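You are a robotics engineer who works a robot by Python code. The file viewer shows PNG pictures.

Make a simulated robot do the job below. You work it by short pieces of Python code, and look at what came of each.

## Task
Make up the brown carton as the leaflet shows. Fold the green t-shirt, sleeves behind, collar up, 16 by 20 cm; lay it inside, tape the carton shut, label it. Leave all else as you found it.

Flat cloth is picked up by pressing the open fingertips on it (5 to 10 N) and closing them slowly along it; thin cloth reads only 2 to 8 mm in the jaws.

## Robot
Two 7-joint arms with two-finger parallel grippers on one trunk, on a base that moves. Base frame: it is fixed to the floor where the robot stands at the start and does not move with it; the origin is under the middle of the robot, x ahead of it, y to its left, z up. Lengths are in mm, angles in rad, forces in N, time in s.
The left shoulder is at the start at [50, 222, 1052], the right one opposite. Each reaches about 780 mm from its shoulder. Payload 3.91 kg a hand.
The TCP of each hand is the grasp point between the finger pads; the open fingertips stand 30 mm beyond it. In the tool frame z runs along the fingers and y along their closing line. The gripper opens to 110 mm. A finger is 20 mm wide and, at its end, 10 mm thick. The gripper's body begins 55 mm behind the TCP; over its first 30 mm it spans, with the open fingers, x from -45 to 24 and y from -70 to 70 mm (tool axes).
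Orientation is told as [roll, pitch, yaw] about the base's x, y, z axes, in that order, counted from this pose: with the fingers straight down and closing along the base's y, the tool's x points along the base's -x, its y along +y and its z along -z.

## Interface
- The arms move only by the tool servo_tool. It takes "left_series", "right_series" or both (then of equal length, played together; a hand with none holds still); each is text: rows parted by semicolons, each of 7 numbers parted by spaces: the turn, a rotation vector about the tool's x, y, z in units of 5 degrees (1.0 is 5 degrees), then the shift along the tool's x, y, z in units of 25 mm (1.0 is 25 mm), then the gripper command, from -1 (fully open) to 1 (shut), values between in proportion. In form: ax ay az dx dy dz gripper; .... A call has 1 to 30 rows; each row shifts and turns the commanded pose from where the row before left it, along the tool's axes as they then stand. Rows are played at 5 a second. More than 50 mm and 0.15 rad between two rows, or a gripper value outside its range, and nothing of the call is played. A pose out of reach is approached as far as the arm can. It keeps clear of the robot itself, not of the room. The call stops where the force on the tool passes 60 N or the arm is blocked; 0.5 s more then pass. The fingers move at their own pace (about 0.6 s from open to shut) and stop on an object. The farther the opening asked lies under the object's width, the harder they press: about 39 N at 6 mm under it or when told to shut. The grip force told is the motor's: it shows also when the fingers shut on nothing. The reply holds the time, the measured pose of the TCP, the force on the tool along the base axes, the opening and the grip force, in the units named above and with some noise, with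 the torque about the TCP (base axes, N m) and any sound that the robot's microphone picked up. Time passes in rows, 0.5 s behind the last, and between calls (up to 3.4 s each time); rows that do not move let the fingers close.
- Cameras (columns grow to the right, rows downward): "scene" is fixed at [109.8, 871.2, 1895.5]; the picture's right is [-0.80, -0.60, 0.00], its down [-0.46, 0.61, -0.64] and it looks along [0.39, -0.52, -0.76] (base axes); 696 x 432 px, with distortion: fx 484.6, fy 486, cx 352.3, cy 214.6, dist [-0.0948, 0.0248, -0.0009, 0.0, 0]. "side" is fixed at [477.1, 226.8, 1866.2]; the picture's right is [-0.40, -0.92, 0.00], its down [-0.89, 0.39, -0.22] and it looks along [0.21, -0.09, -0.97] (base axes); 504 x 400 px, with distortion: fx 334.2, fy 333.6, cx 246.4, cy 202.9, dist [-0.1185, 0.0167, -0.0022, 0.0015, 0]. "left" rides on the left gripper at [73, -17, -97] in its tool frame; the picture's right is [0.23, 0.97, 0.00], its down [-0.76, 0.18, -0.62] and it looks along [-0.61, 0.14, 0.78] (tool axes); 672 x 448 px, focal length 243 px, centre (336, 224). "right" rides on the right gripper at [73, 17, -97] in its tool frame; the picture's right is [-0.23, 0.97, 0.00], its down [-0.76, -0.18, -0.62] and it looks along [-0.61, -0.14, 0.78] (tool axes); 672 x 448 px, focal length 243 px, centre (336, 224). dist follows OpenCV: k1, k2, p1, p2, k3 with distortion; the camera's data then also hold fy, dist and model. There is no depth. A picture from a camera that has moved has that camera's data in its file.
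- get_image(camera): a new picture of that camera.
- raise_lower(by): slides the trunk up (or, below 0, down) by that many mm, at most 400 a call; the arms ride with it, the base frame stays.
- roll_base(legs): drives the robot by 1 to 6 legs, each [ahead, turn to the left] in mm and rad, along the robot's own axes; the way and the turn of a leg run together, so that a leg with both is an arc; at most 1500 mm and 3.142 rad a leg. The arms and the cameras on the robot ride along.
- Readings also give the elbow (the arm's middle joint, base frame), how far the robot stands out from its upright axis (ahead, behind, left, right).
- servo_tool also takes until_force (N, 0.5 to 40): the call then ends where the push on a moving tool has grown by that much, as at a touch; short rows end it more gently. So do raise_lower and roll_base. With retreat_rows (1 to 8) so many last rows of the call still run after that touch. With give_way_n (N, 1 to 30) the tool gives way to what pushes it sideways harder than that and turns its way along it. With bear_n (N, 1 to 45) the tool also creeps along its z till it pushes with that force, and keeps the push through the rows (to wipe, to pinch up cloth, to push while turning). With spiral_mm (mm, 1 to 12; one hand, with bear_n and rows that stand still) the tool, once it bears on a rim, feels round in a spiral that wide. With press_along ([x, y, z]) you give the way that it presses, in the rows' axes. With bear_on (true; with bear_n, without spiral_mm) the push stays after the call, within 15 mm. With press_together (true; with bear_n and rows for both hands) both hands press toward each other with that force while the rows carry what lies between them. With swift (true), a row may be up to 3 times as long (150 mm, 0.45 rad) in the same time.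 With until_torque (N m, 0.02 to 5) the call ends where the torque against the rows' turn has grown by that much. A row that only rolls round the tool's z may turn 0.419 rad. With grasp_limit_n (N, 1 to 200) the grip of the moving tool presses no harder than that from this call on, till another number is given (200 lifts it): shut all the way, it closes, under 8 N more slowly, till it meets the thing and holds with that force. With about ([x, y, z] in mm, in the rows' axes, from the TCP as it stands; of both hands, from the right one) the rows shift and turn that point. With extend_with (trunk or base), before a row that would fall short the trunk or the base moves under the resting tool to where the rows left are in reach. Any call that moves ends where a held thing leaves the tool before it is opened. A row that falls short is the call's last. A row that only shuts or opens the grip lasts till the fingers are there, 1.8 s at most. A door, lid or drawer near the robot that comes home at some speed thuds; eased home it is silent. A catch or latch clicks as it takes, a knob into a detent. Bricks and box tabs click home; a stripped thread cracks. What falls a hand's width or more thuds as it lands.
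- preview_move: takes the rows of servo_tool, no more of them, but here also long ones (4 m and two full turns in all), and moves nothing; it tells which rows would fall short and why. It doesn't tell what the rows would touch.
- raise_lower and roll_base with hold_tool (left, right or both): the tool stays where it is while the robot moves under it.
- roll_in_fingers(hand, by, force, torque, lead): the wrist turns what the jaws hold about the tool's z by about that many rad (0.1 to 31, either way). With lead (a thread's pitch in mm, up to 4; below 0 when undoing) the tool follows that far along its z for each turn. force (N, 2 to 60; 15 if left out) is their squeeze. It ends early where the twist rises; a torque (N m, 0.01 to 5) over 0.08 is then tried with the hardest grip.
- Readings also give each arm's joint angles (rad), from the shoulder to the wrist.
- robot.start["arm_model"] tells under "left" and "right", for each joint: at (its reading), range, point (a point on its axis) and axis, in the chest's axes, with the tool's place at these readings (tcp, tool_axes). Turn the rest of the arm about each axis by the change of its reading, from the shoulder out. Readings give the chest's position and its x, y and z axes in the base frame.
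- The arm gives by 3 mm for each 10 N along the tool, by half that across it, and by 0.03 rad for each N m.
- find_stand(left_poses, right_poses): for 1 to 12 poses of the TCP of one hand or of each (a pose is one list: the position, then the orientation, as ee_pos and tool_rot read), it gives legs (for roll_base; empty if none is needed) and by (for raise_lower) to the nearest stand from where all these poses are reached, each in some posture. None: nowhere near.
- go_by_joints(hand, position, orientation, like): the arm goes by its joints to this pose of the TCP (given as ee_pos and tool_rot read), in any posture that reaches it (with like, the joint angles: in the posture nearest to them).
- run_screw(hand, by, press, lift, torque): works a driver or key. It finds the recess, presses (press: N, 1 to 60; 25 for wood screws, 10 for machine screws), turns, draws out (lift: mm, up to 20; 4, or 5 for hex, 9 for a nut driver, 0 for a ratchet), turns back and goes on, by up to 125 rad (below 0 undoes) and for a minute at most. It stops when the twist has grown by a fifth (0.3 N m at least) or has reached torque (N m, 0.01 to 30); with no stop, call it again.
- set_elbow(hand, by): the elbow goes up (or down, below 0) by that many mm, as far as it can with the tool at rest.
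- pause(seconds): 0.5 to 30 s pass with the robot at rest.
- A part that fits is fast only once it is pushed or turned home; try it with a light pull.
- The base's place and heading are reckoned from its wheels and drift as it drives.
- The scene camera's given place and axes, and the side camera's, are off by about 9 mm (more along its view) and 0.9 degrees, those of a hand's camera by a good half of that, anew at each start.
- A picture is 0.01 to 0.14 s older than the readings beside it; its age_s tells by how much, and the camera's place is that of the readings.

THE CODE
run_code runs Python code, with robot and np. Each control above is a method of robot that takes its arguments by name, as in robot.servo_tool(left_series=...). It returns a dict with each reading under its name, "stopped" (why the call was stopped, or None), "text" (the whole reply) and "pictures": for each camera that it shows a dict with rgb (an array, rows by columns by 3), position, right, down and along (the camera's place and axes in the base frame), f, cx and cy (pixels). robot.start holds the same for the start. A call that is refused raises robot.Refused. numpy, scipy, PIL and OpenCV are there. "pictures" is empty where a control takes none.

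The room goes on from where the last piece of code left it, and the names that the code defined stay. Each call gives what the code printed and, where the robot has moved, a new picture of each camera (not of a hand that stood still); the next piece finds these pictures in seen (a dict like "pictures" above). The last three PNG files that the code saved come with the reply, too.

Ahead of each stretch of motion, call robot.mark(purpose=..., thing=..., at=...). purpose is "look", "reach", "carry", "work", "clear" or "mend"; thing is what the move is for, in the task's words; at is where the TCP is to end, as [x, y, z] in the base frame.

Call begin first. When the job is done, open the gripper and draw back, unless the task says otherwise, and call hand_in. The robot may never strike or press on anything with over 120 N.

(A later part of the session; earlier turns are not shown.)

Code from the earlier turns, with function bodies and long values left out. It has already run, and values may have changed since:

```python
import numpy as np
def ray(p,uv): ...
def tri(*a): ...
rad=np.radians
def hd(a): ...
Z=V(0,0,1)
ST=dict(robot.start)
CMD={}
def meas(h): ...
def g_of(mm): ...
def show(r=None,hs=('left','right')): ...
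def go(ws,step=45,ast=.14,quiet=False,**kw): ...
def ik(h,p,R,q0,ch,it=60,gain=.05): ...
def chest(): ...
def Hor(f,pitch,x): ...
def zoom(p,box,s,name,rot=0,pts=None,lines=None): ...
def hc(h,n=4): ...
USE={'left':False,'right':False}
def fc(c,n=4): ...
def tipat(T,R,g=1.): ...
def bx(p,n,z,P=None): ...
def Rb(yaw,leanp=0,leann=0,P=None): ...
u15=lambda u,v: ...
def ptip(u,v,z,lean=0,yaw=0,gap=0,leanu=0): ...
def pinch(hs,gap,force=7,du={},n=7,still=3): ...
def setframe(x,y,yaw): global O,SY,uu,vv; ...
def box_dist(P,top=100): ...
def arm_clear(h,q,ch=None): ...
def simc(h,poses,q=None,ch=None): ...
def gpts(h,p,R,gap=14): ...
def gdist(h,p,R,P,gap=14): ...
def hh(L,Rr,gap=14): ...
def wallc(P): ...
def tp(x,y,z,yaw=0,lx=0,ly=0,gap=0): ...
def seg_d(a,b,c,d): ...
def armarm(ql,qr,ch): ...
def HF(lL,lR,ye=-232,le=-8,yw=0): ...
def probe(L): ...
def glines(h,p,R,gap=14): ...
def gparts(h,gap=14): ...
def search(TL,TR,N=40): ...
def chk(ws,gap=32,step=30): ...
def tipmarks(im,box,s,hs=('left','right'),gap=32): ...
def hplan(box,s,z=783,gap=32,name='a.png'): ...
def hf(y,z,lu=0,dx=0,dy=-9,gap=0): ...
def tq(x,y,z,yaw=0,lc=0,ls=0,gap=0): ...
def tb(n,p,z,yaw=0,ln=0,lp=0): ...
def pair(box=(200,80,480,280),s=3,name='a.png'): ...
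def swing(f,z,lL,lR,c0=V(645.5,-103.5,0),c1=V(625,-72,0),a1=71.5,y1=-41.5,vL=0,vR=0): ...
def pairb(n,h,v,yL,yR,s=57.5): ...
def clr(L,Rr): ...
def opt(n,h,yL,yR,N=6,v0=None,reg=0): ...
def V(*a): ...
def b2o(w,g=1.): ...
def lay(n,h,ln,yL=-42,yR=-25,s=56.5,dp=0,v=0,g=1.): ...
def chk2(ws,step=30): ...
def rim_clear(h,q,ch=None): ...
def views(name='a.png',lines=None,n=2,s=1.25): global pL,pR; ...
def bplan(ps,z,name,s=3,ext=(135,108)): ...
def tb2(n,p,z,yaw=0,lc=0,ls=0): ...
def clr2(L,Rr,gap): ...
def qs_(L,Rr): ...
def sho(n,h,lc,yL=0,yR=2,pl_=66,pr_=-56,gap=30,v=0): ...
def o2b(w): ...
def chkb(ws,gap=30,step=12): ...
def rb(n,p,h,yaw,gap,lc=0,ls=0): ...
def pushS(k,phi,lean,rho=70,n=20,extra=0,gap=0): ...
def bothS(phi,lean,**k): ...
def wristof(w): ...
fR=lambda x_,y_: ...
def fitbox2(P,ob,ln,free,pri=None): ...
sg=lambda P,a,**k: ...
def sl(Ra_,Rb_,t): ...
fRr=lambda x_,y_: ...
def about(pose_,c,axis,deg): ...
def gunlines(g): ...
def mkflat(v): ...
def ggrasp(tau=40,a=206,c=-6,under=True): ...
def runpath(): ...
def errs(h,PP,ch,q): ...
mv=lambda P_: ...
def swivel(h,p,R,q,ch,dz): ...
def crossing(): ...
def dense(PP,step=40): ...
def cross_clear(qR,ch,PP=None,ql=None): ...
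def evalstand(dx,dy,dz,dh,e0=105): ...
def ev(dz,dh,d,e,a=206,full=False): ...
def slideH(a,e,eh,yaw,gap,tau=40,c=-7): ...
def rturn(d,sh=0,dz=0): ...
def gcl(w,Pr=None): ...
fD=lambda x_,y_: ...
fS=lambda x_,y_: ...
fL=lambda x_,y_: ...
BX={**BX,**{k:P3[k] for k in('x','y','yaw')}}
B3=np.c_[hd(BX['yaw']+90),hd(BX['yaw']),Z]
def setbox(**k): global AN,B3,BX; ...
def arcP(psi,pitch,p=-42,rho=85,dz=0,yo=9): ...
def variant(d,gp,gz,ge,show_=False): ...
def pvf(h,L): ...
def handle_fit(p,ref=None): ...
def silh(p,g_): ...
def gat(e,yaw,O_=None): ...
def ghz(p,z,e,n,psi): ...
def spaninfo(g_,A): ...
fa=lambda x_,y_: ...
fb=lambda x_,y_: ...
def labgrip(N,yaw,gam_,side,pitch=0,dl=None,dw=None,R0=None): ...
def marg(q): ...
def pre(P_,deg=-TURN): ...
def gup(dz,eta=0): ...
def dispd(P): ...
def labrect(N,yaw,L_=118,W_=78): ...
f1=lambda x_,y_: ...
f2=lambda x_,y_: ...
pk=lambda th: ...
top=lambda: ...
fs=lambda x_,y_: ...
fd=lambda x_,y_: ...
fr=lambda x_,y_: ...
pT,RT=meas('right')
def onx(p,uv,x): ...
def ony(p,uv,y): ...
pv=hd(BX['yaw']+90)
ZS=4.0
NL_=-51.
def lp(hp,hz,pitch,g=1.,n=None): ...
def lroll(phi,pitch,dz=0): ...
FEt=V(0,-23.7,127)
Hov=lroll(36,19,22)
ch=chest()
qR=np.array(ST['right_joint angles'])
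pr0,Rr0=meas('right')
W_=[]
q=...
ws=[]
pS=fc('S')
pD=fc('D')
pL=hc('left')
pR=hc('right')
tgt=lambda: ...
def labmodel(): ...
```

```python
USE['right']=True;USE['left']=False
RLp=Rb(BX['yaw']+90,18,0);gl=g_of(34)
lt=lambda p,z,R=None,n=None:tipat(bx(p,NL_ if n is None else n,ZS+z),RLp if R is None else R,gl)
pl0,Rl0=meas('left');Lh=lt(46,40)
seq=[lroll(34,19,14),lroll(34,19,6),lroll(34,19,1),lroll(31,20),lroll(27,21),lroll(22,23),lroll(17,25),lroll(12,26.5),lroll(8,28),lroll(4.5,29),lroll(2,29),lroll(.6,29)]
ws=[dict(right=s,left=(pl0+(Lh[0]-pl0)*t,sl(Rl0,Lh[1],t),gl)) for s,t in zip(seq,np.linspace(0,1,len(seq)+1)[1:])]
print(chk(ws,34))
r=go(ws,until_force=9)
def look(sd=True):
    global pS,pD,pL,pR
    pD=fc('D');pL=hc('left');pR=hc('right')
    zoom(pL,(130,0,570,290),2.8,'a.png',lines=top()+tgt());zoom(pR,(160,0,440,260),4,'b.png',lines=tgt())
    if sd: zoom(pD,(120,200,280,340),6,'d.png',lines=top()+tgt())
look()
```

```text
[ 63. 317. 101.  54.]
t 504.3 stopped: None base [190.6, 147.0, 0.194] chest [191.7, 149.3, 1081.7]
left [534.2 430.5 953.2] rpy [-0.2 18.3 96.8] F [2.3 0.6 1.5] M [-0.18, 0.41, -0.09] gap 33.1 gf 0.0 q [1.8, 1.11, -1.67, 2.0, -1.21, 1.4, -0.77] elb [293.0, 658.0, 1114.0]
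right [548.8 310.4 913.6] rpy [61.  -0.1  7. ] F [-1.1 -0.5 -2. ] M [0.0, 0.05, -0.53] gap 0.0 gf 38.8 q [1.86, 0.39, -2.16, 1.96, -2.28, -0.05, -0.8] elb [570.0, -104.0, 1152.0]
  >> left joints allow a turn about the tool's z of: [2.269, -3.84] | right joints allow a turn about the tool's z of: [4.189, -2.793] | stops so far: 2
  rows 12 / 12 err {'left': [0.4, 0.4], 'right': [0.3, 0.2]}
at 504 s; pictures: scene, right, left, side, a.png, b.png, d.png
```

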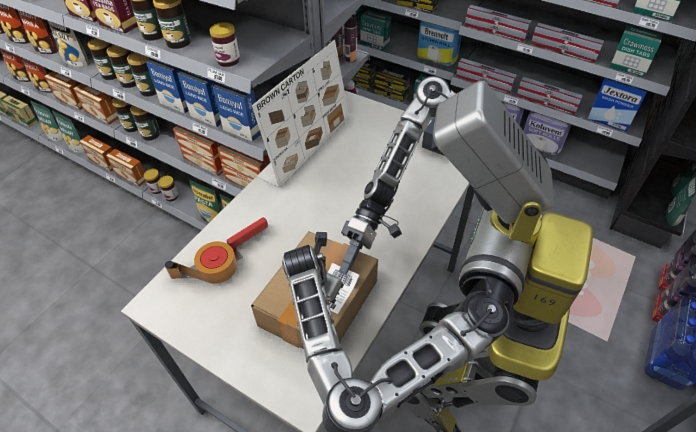

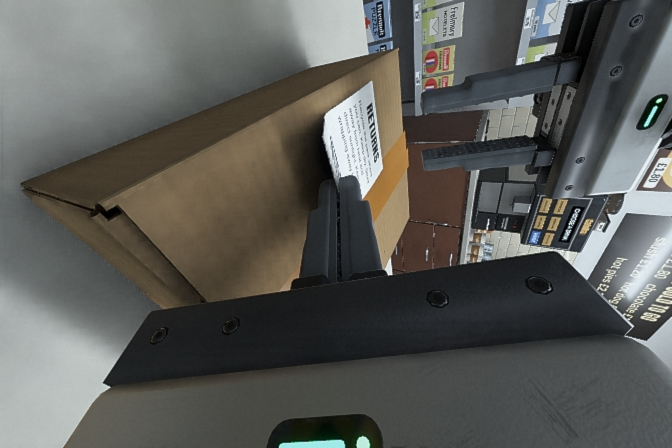

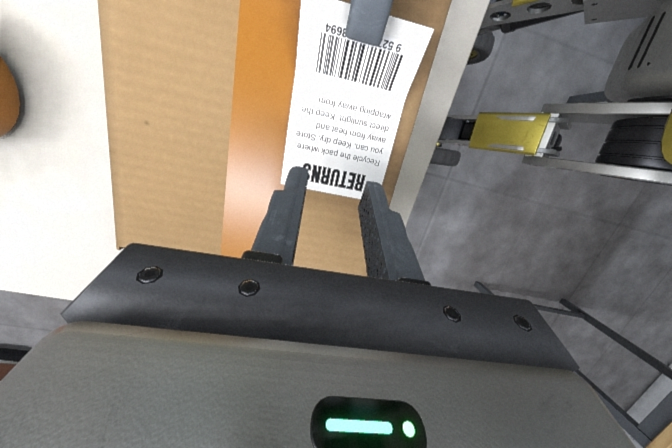

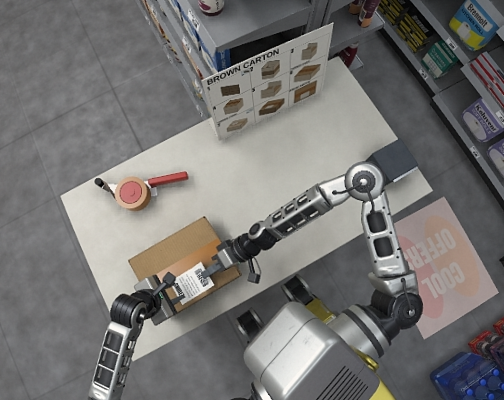

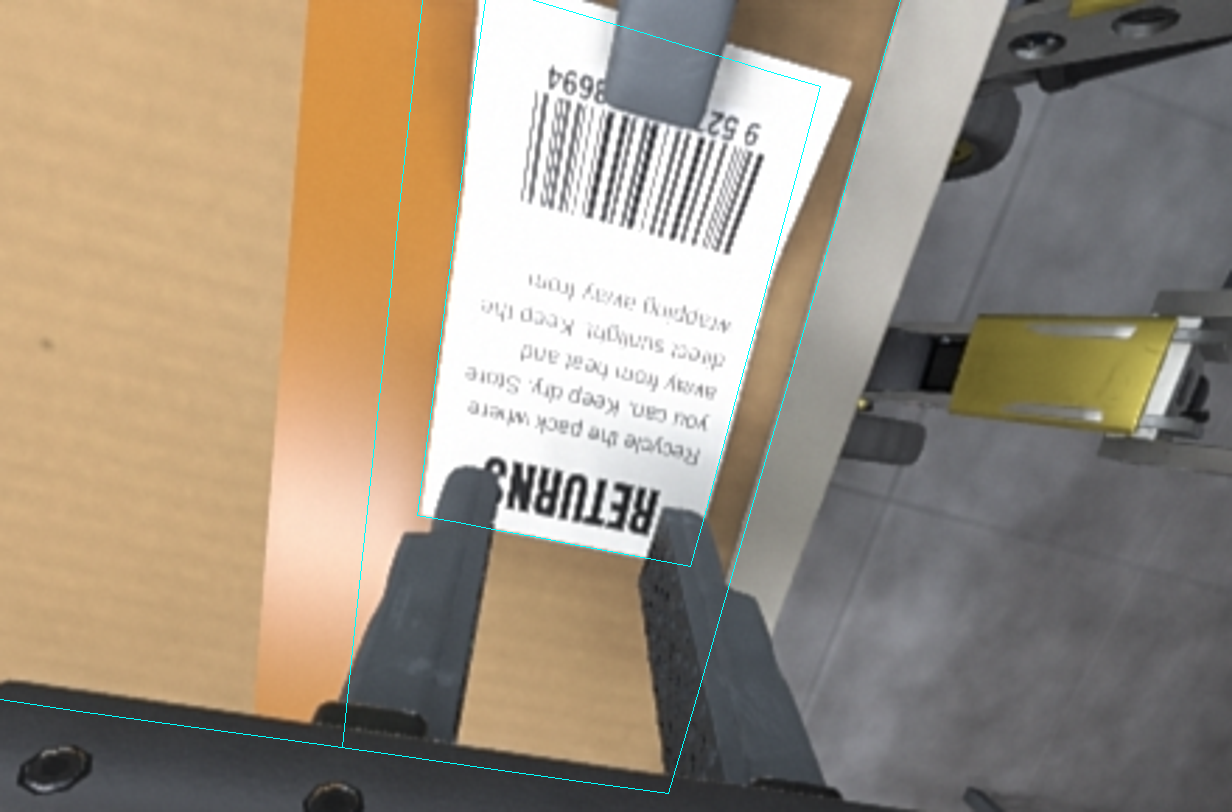

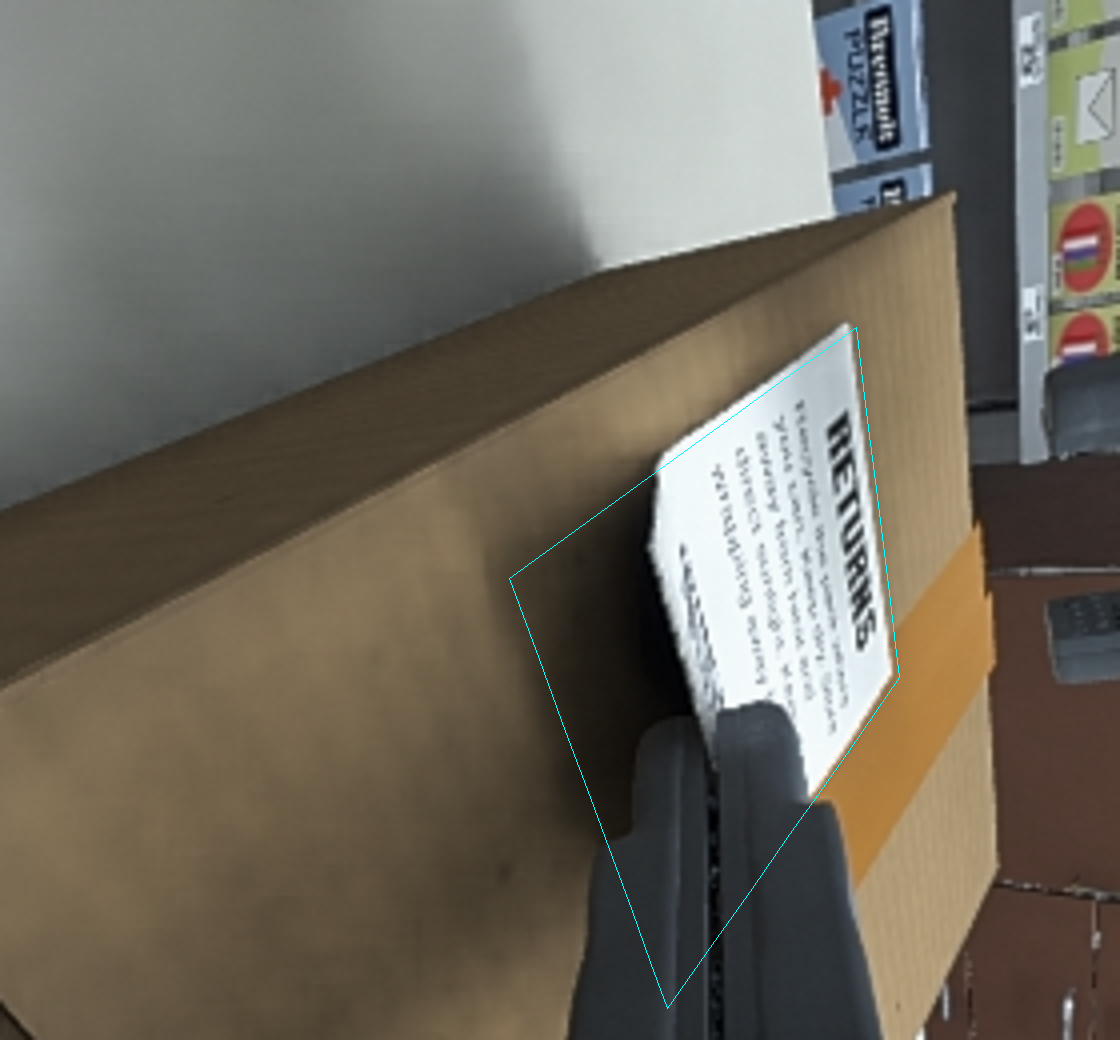

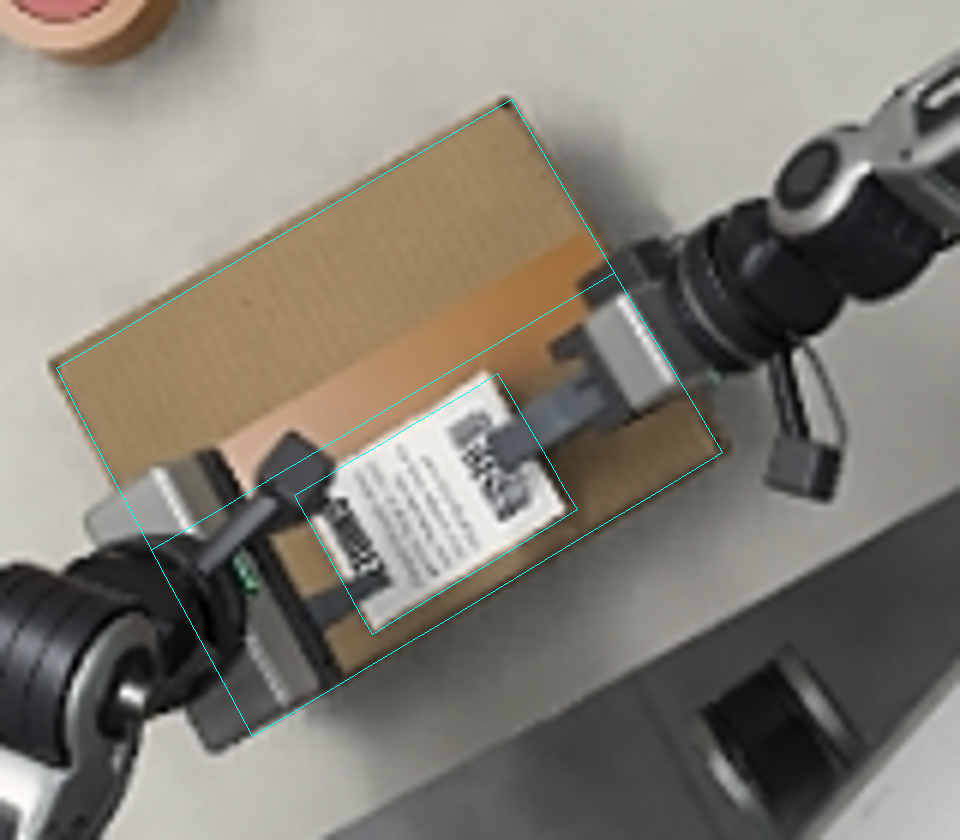

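```python
robot.mark(purpose='work',thing='label (press it on)',at=lt(32,0)[0].round().tolist())
USE['left']=True
r=go([dict(left=lt(33,14),step=15)],quiet=True)
r=go([dict(left=lt(32,-4))],step=3,until_force=9)
print('tip',((meas('left')[0]+28*meas('left')[1][:,2]-bx(0,0,0))@B3).round(1))
look(False)
```

```text
t 506.9 stopped: stopped in row 7 (left hand): the force on the tool changed by as much as was asked; the commanded pose now lies on the row's line, as far along as the tool got base [190.6, 147.0, 0.194] chest [191.6, 149.3, 1081.6]
left [536.5 416.7 916.5] rpy [ 0.1 17.9 96.9] F [0.5 2.6 1.8] M [-0.43, 0.26, 0.05] gap 33.1 gf 0.1 q [1.72, 1.08, -1.7, 2.02, -1.3, 1.31, -0.74] elb [304.0, 655.0, 1103.0]
  >> left joints allow a turn about the tool's z of: [2.269, -3.84] | stops so far: 2 | stopped in row 7 (left hand): the force on the tool changed by as much as was asked; the commanded pose now lies on the row's line, as far along as the tool got
  rows 7 / 7 err {'left': [7.2, 0.2]}
tip [ 32.4 -50.5   7.2]
at 507 s; pictures: scene, left, side, a.png, b.png
```

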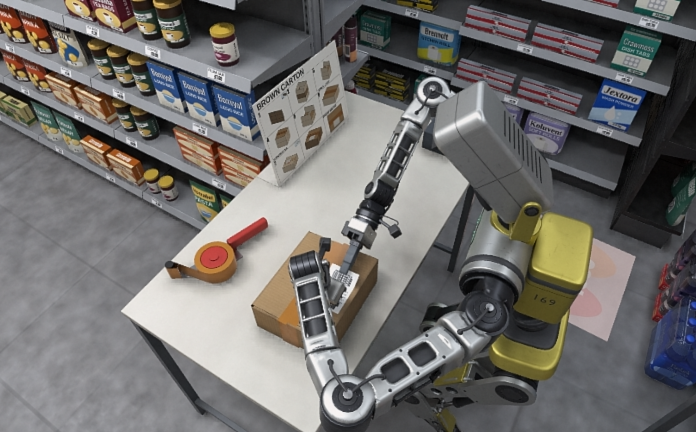

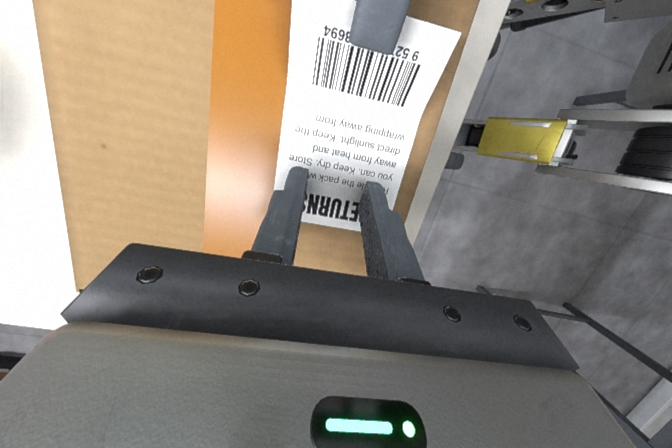

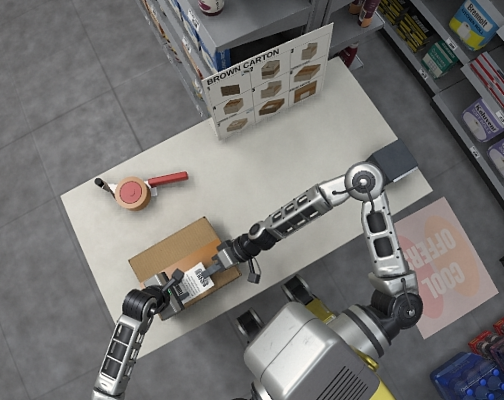

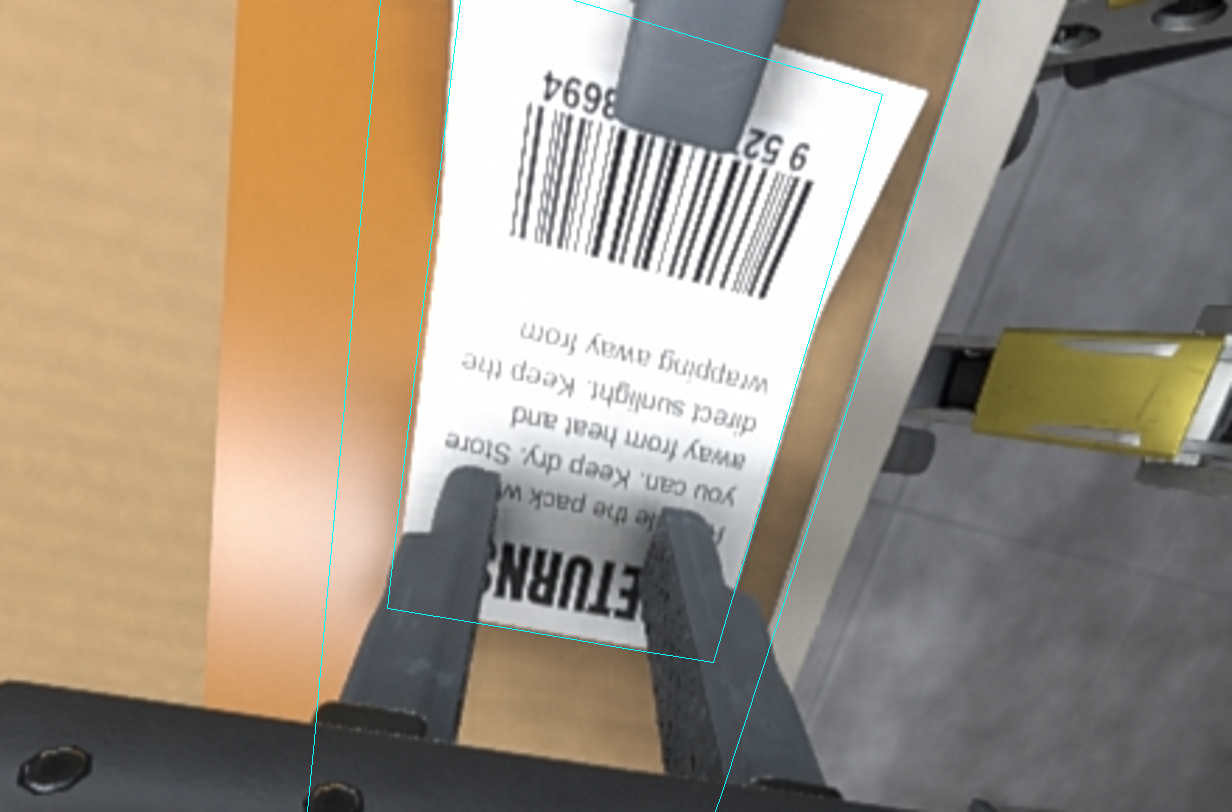

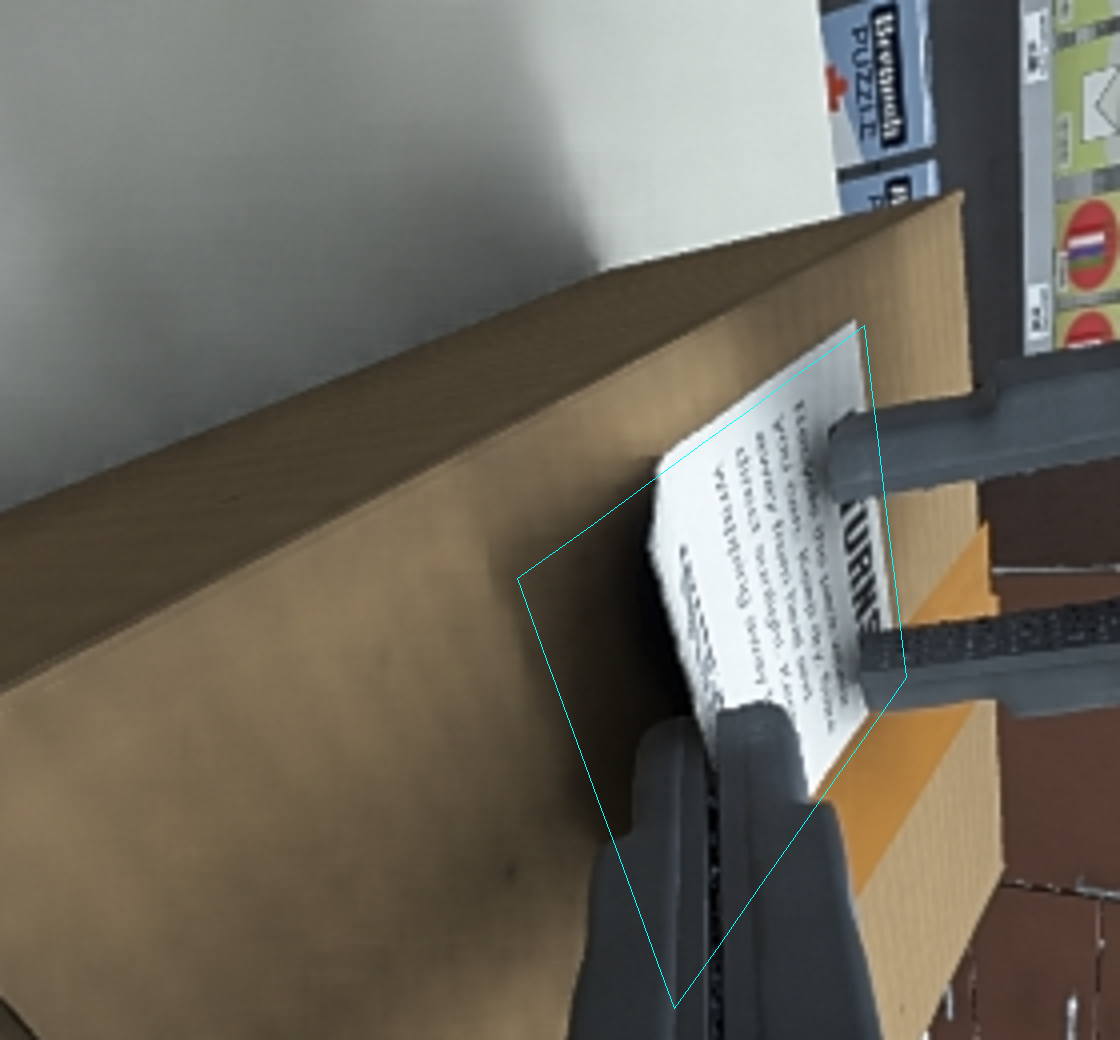

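```python
USE['left']=False;pl,Rl=meas('left')
r=go([dict(left=(pl-4.5*Z,Rl,gl),n=3)]);USE['left']=True
robot.mark(purpose='clear',thing='label',at=lp(-50,22,32)[0].round().tolist())
pr,Rr=CMD['right'][:2];y_,z_=Rr[:,1],Rr[:,2];print('tool y',y_.round(2))
g14=g_of(14)
r=go([dict(right=(pr+3*y_,Rr,g14),gnow=True),dict(right=(pr+7*y_,Rr,g14)),dict(right=(pr+7*y_-2*z_,Rr,g14)),dict(right=(pr+6*y_-28*z_,Rr,g14),step=7)])
show(r,('left',));look(False)
```

```text
t 507.7 stopped: None base [190.5, 147.0, 0.194] chest [191.3, 149.1, 1081.8]
left [536.5 416.5 916.4] rpy [ 0.  18.  96.9] F [0.  2.3 9.5] M [-0.42, 0.39, 0.01] gap 33.1 gf 0.3 q [1.72, 1.08, -1.7, 2.02, -1.3, 1.31, -0.74] elb [304.0, 655.0, 1103.0]
  >> left joints allow a turn about the tool's z of: [2.269, -3.84] | stops so far: 2
  rows 3 / 3 err {'left': [4.4, 0.2]}
tool y [-0.1  0.5  0.9]
t 509.4 stopped: None base [190.6, 147.0, 0.194] chest [191.2, 149.0, 1081.7]
right [550.7 288.4 931.8] rpy [60.9 -0.1  6.8] F [-0.7 -0.5 -3.2] M [0.12, -0.03, -0.37] gap 14.1 gf 0.0 q [1.97, 0.44, -2.23, 2.02, -2.26, -0.1, -0.77] elb [559.0, -120.0, 1179.0]
  >> right joints allow a turn about the tool's z of: [4.189, -2.793] | stops so far: 2
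  rows 7 / 7 err {'right': [1.1, 0.2]}
t 509.4 stopped: None base [190.6, 147.0, 0.194] chest [191.2, 149.0, 1081.7]
left [536.5 416.7 916.4] rpy [ 0.  17.9 96.9] F [0.  2.7 9.5] M [-0.44, 0.42, 0.0] gap 33.1 gf 0.3 q [1.72, 1.08, -1.7, 2.02, -1.3, 1.31, -0.74] elb [304.0, 655.0, 1103.0]
  >> right joints allow a turn about the tool's z of: [4.189, -2.793] | stops so far: 2
at 509 s; pictures: scene, right, side, a.png, b.png
```

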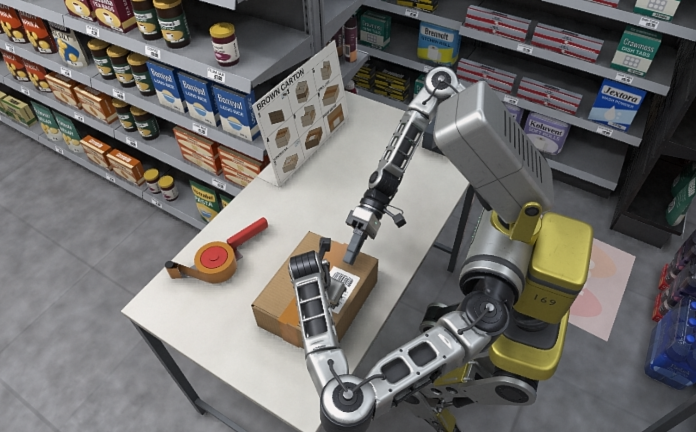

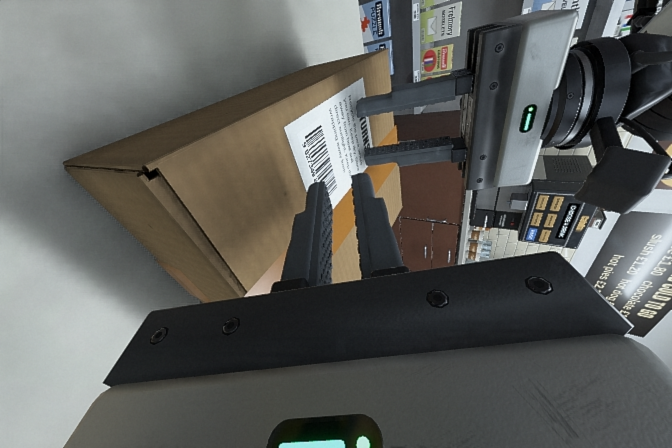

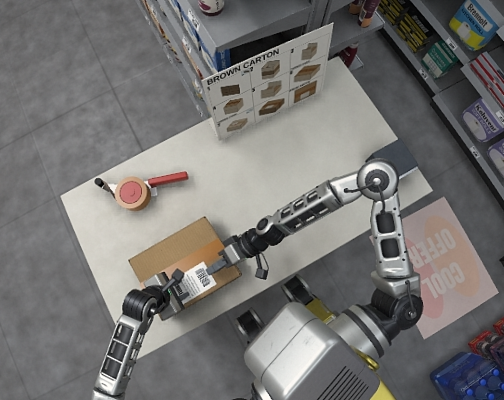

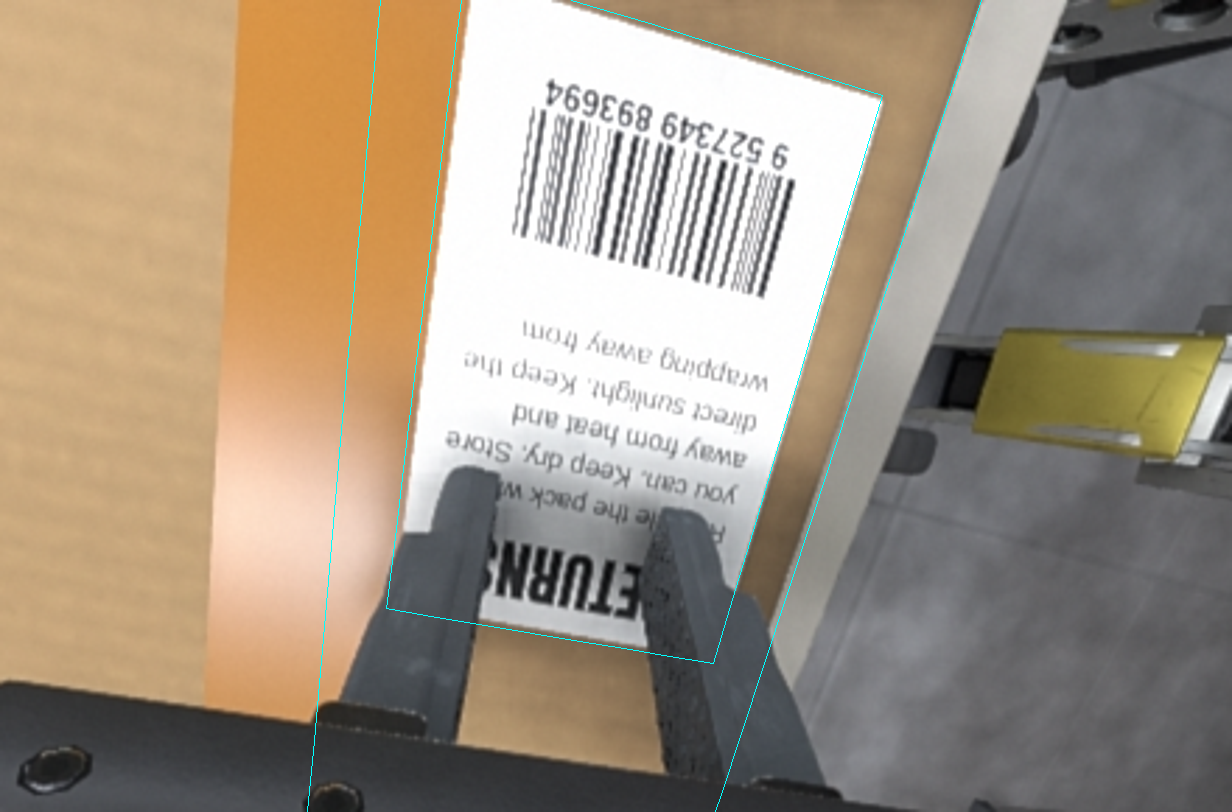

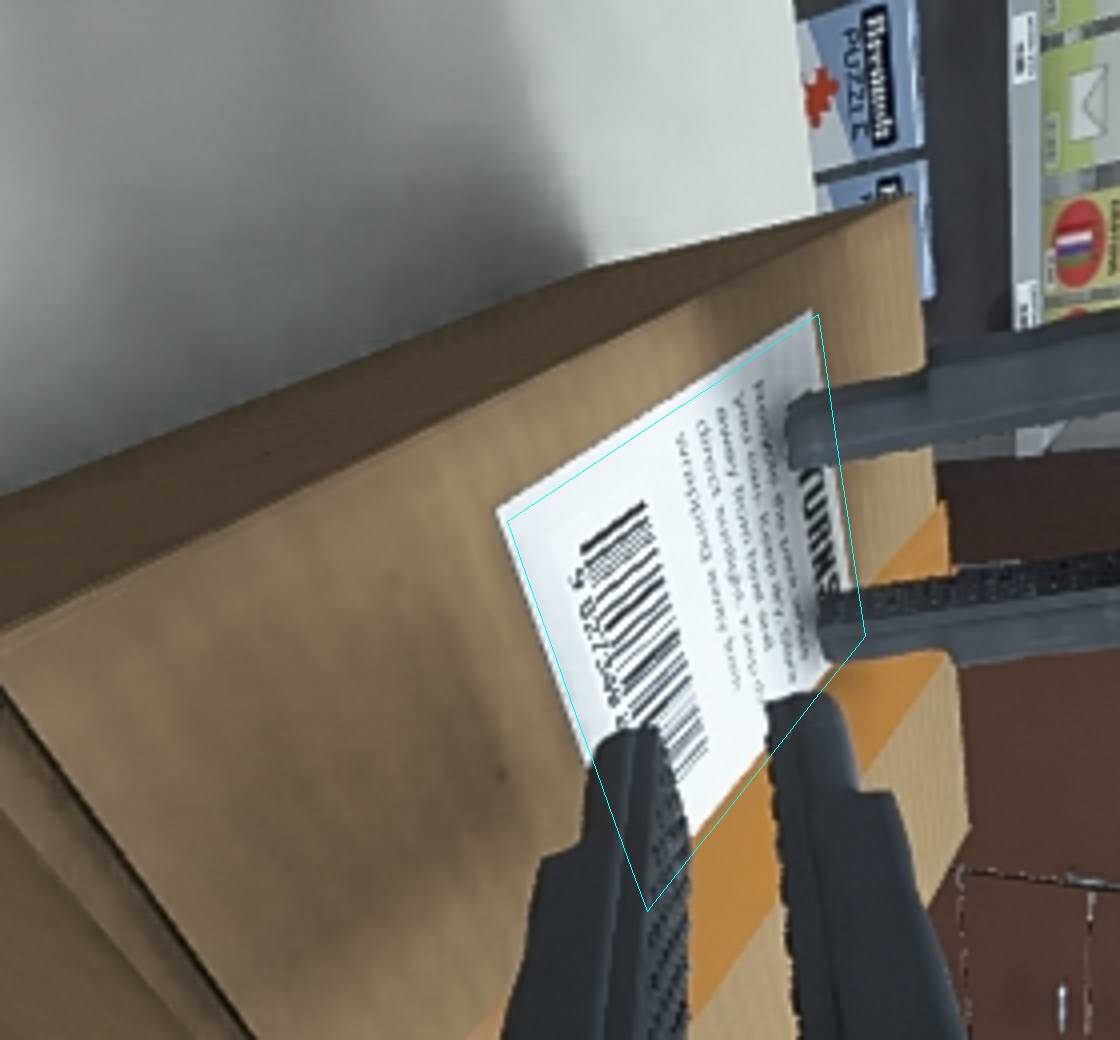

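```python
def rt(p,z,pitch,g=1.,n=None):
    R=Hor(pv,pitch,np.cross(Z,pv));T=bx(p,NL_ if n is None else n,ZS+z);return (T-29*R[:,2]+9*R[:,1],R,g)
for pit in(30,34,38):
    for pp in(5,-5): 
        P_=rt(pp,0,pit);G=gpts('right',*P_[:2],0);G=G[((G-P_[0])@P_[1])[:,2]<-40]
        print(pit,pp,'hh',round(hh(meas('left'),P_,34)),'body-box',round(box_dist(G,4)))
for ln in(18,26,32):
    for pp in(-30,-15,0):
        print('left',ln,pp,round(hh(lt(pp,0,Rb(BX['yaw']+90,ln,0)),rt(-50,0,34),34)))
print(pvf('right',[rt(-30,16,33),rt(3,8,34),rt(3,0,34),rt(-50,0,34)]))
```

```text
30 5 hh 7 body-box 3
30 -5 hh 16 body-box 3
34 5 hh 4 body-box 9
34 -5 hh 14 body-box 9
38 5 hh 2 body-box 16
38 -5 hh 11 body-box 16
left 18 -30 -2
left 18 -15 12
left 18 0 27
left 26 -30 2
left 26 -15 15
left 26 0 29
left 32 -30 5
left 32 -15 17
left 32 0 30
4 rows: every row is in reach
at 509 s; pictures: scene, side
```

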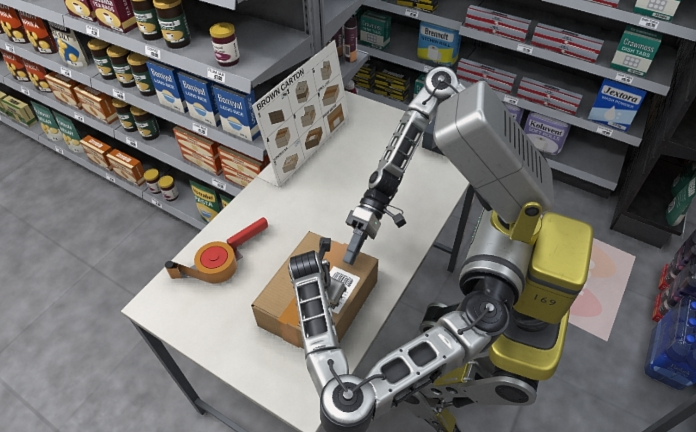

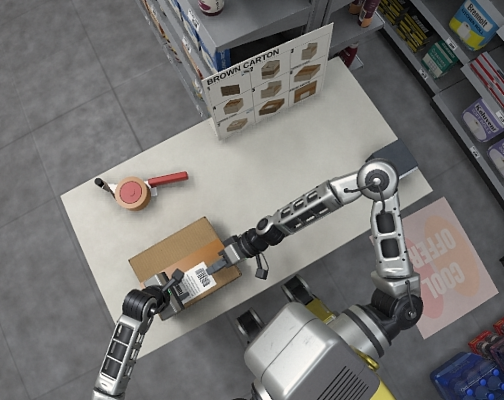

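```python
robot.mark(purpose='work',thing='label (smooth it down)',at=rt(-50,0,38)[0].round().tolist())
r=go([dict(right=rt(-35,19,34),step=14),dict(right=rt(-12,12,38),step=12),dict(right=rt(-6,4,38),step=6),dict(right=rt(-5,-4,38),step=3),dict(right=rt(-5,-4,38),n=1)])
Fr=np.array(ST['right_force'])@B3;print('right F',Fr,'left F',np.array(ST['left_force'])@B3)
look(False)
```

```text
t 511.9 stopped: None base [190.5, 147.0, 0.194] chest [190.8, 148.7, 1081.8]
right [543.1 352.6 910.3] rpy [52.3 -0.3  7.1] F [-1.8 -4.3  5.4] M [0.39, -0.01, -0.23] gap 0.0 gf 31.0 q [2.05, 0.1, -2.28, 1.84, -2.16, -0.08, -0.64] elb [551.0, -21.0, 1207.0]
  >> right joints allow a turn about the tool's z of: [4.014, -2.967] | stops so far: 2
  rows 12 / 12 err {'right': [2.9, 0.5]}
right F [-4.1 -2.3  5.4] left F [3.3 1.2 8.8]
at 512 s; pictures: scene, right, side, a.png, b.png
```

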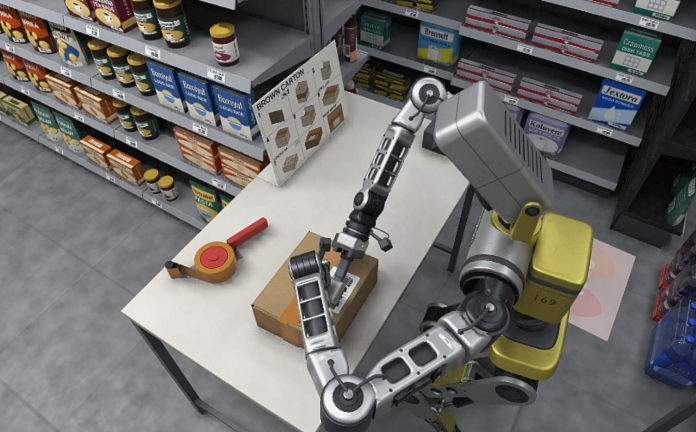

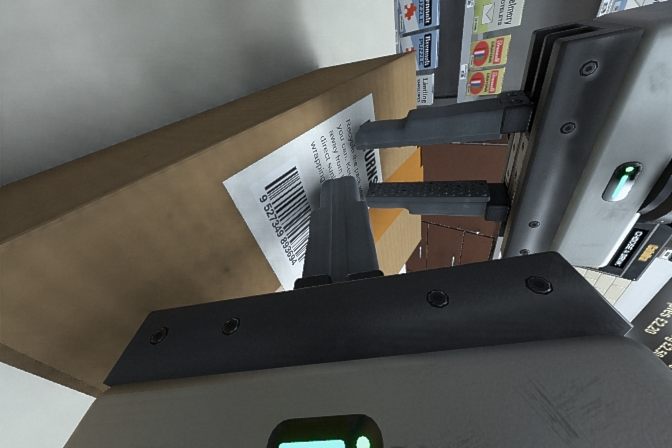

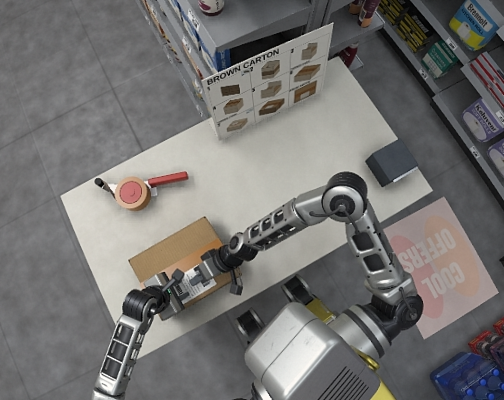

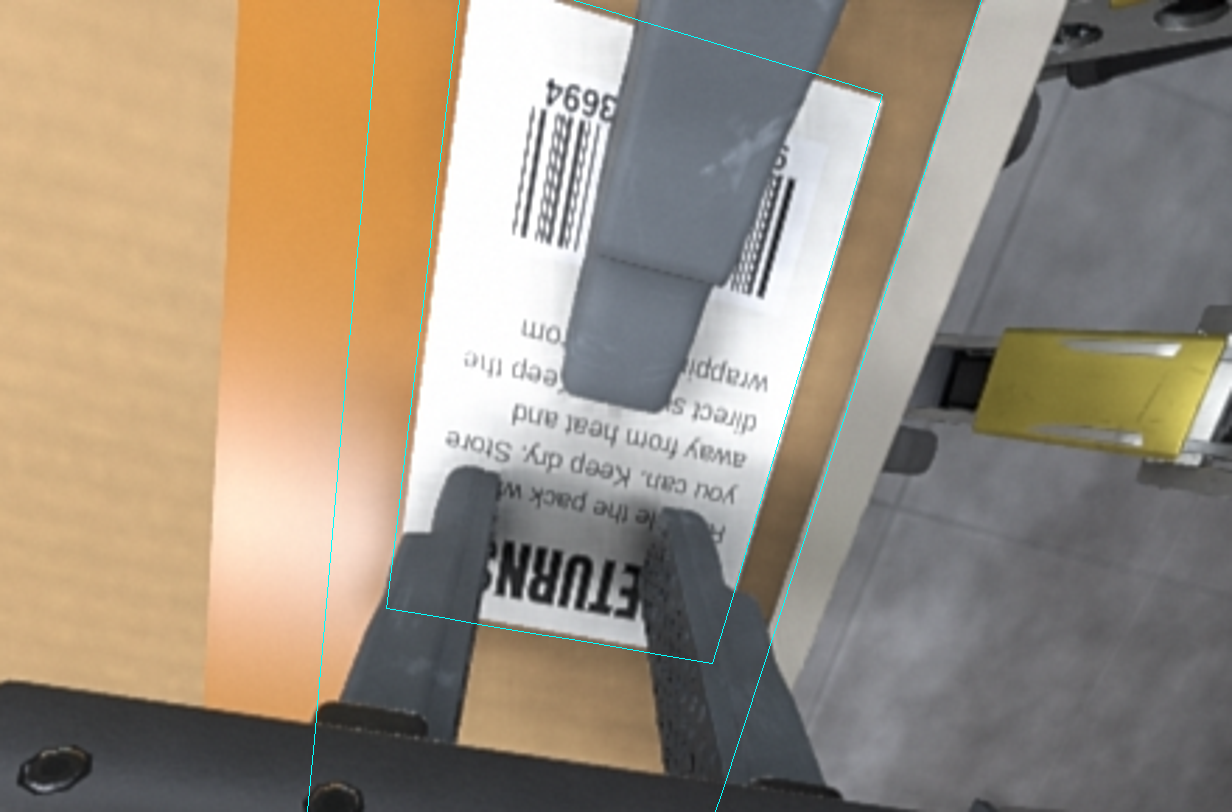

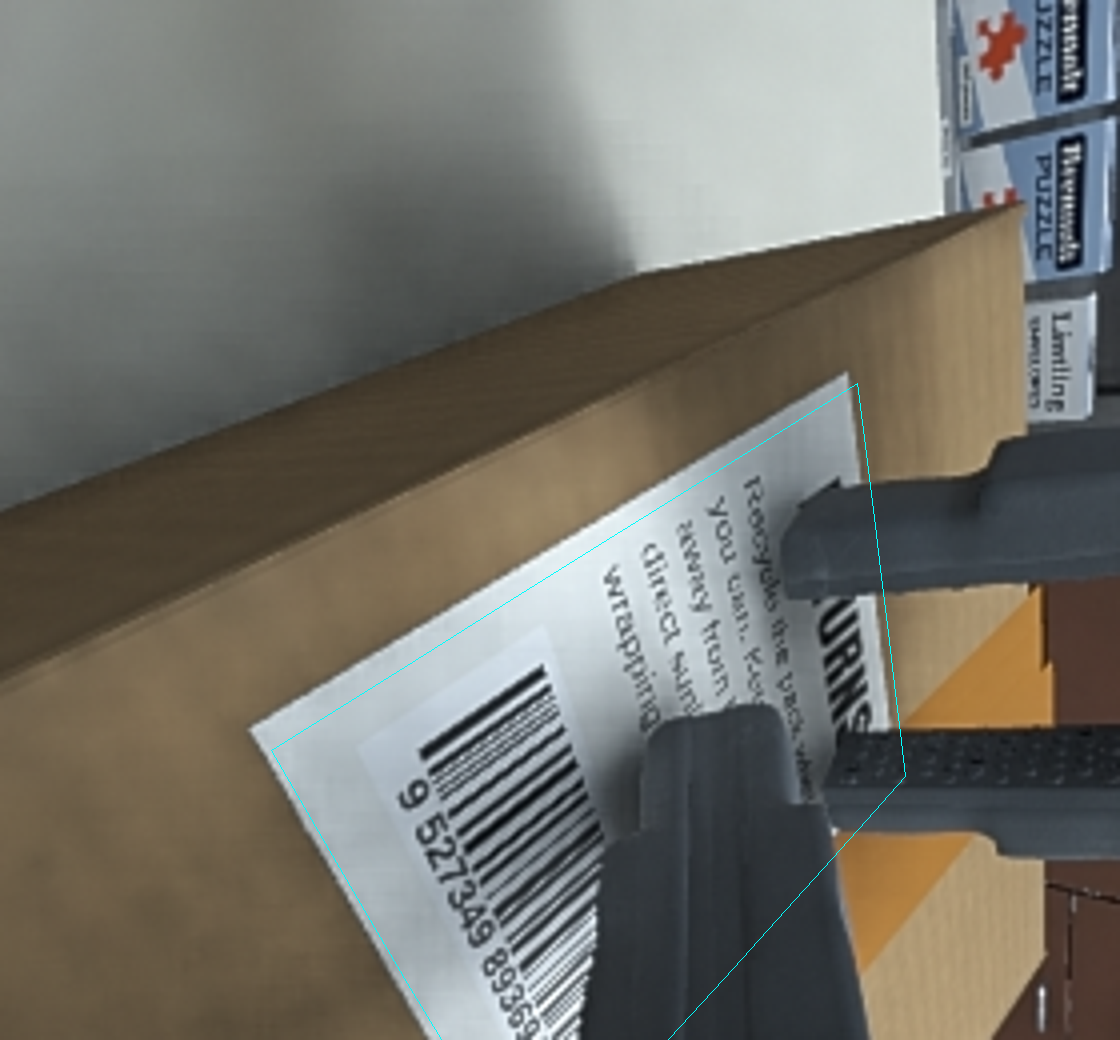

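```python
r=go([dict(right=rt(-48,-4,38),step=5.5),dict(right=rt(-48,-6,38),n=2),dict(right=rt(-48,-6,38),n=1)])
print('right F',np.array(ST['right_force'])@B3,'left F',np.array(ST['left_force'])@B3)
look(False)
```

```text
t 514.2 stopped: None base [190.6, 147.0, 0.194] chest [190.9, 149.3, 1081.7]
right [548.1 314.3 910. ] rpy [53.1 -0.5  7.2] F [-1.4  8.   4.4] M [0.78, 0.12, -0.41] gap 0.0 gf 29.7 q [2.05, 0.23, -2.31, 1.93, -2.19, -0.09, -0.7] elb [555.0, -62.0, 1204.0]
  >> right joints allow a turn about the tool's z of: [4.014, -2.967] | stops so far: 2
  rows 11 / 11 err {'right': [5.5, 1.3]}
right F [ 8.1 -0.4  4.4] left F [-0.9  1.6 10.8]
at 514 s; pictures: scene, right, side, a.png, b.png
```

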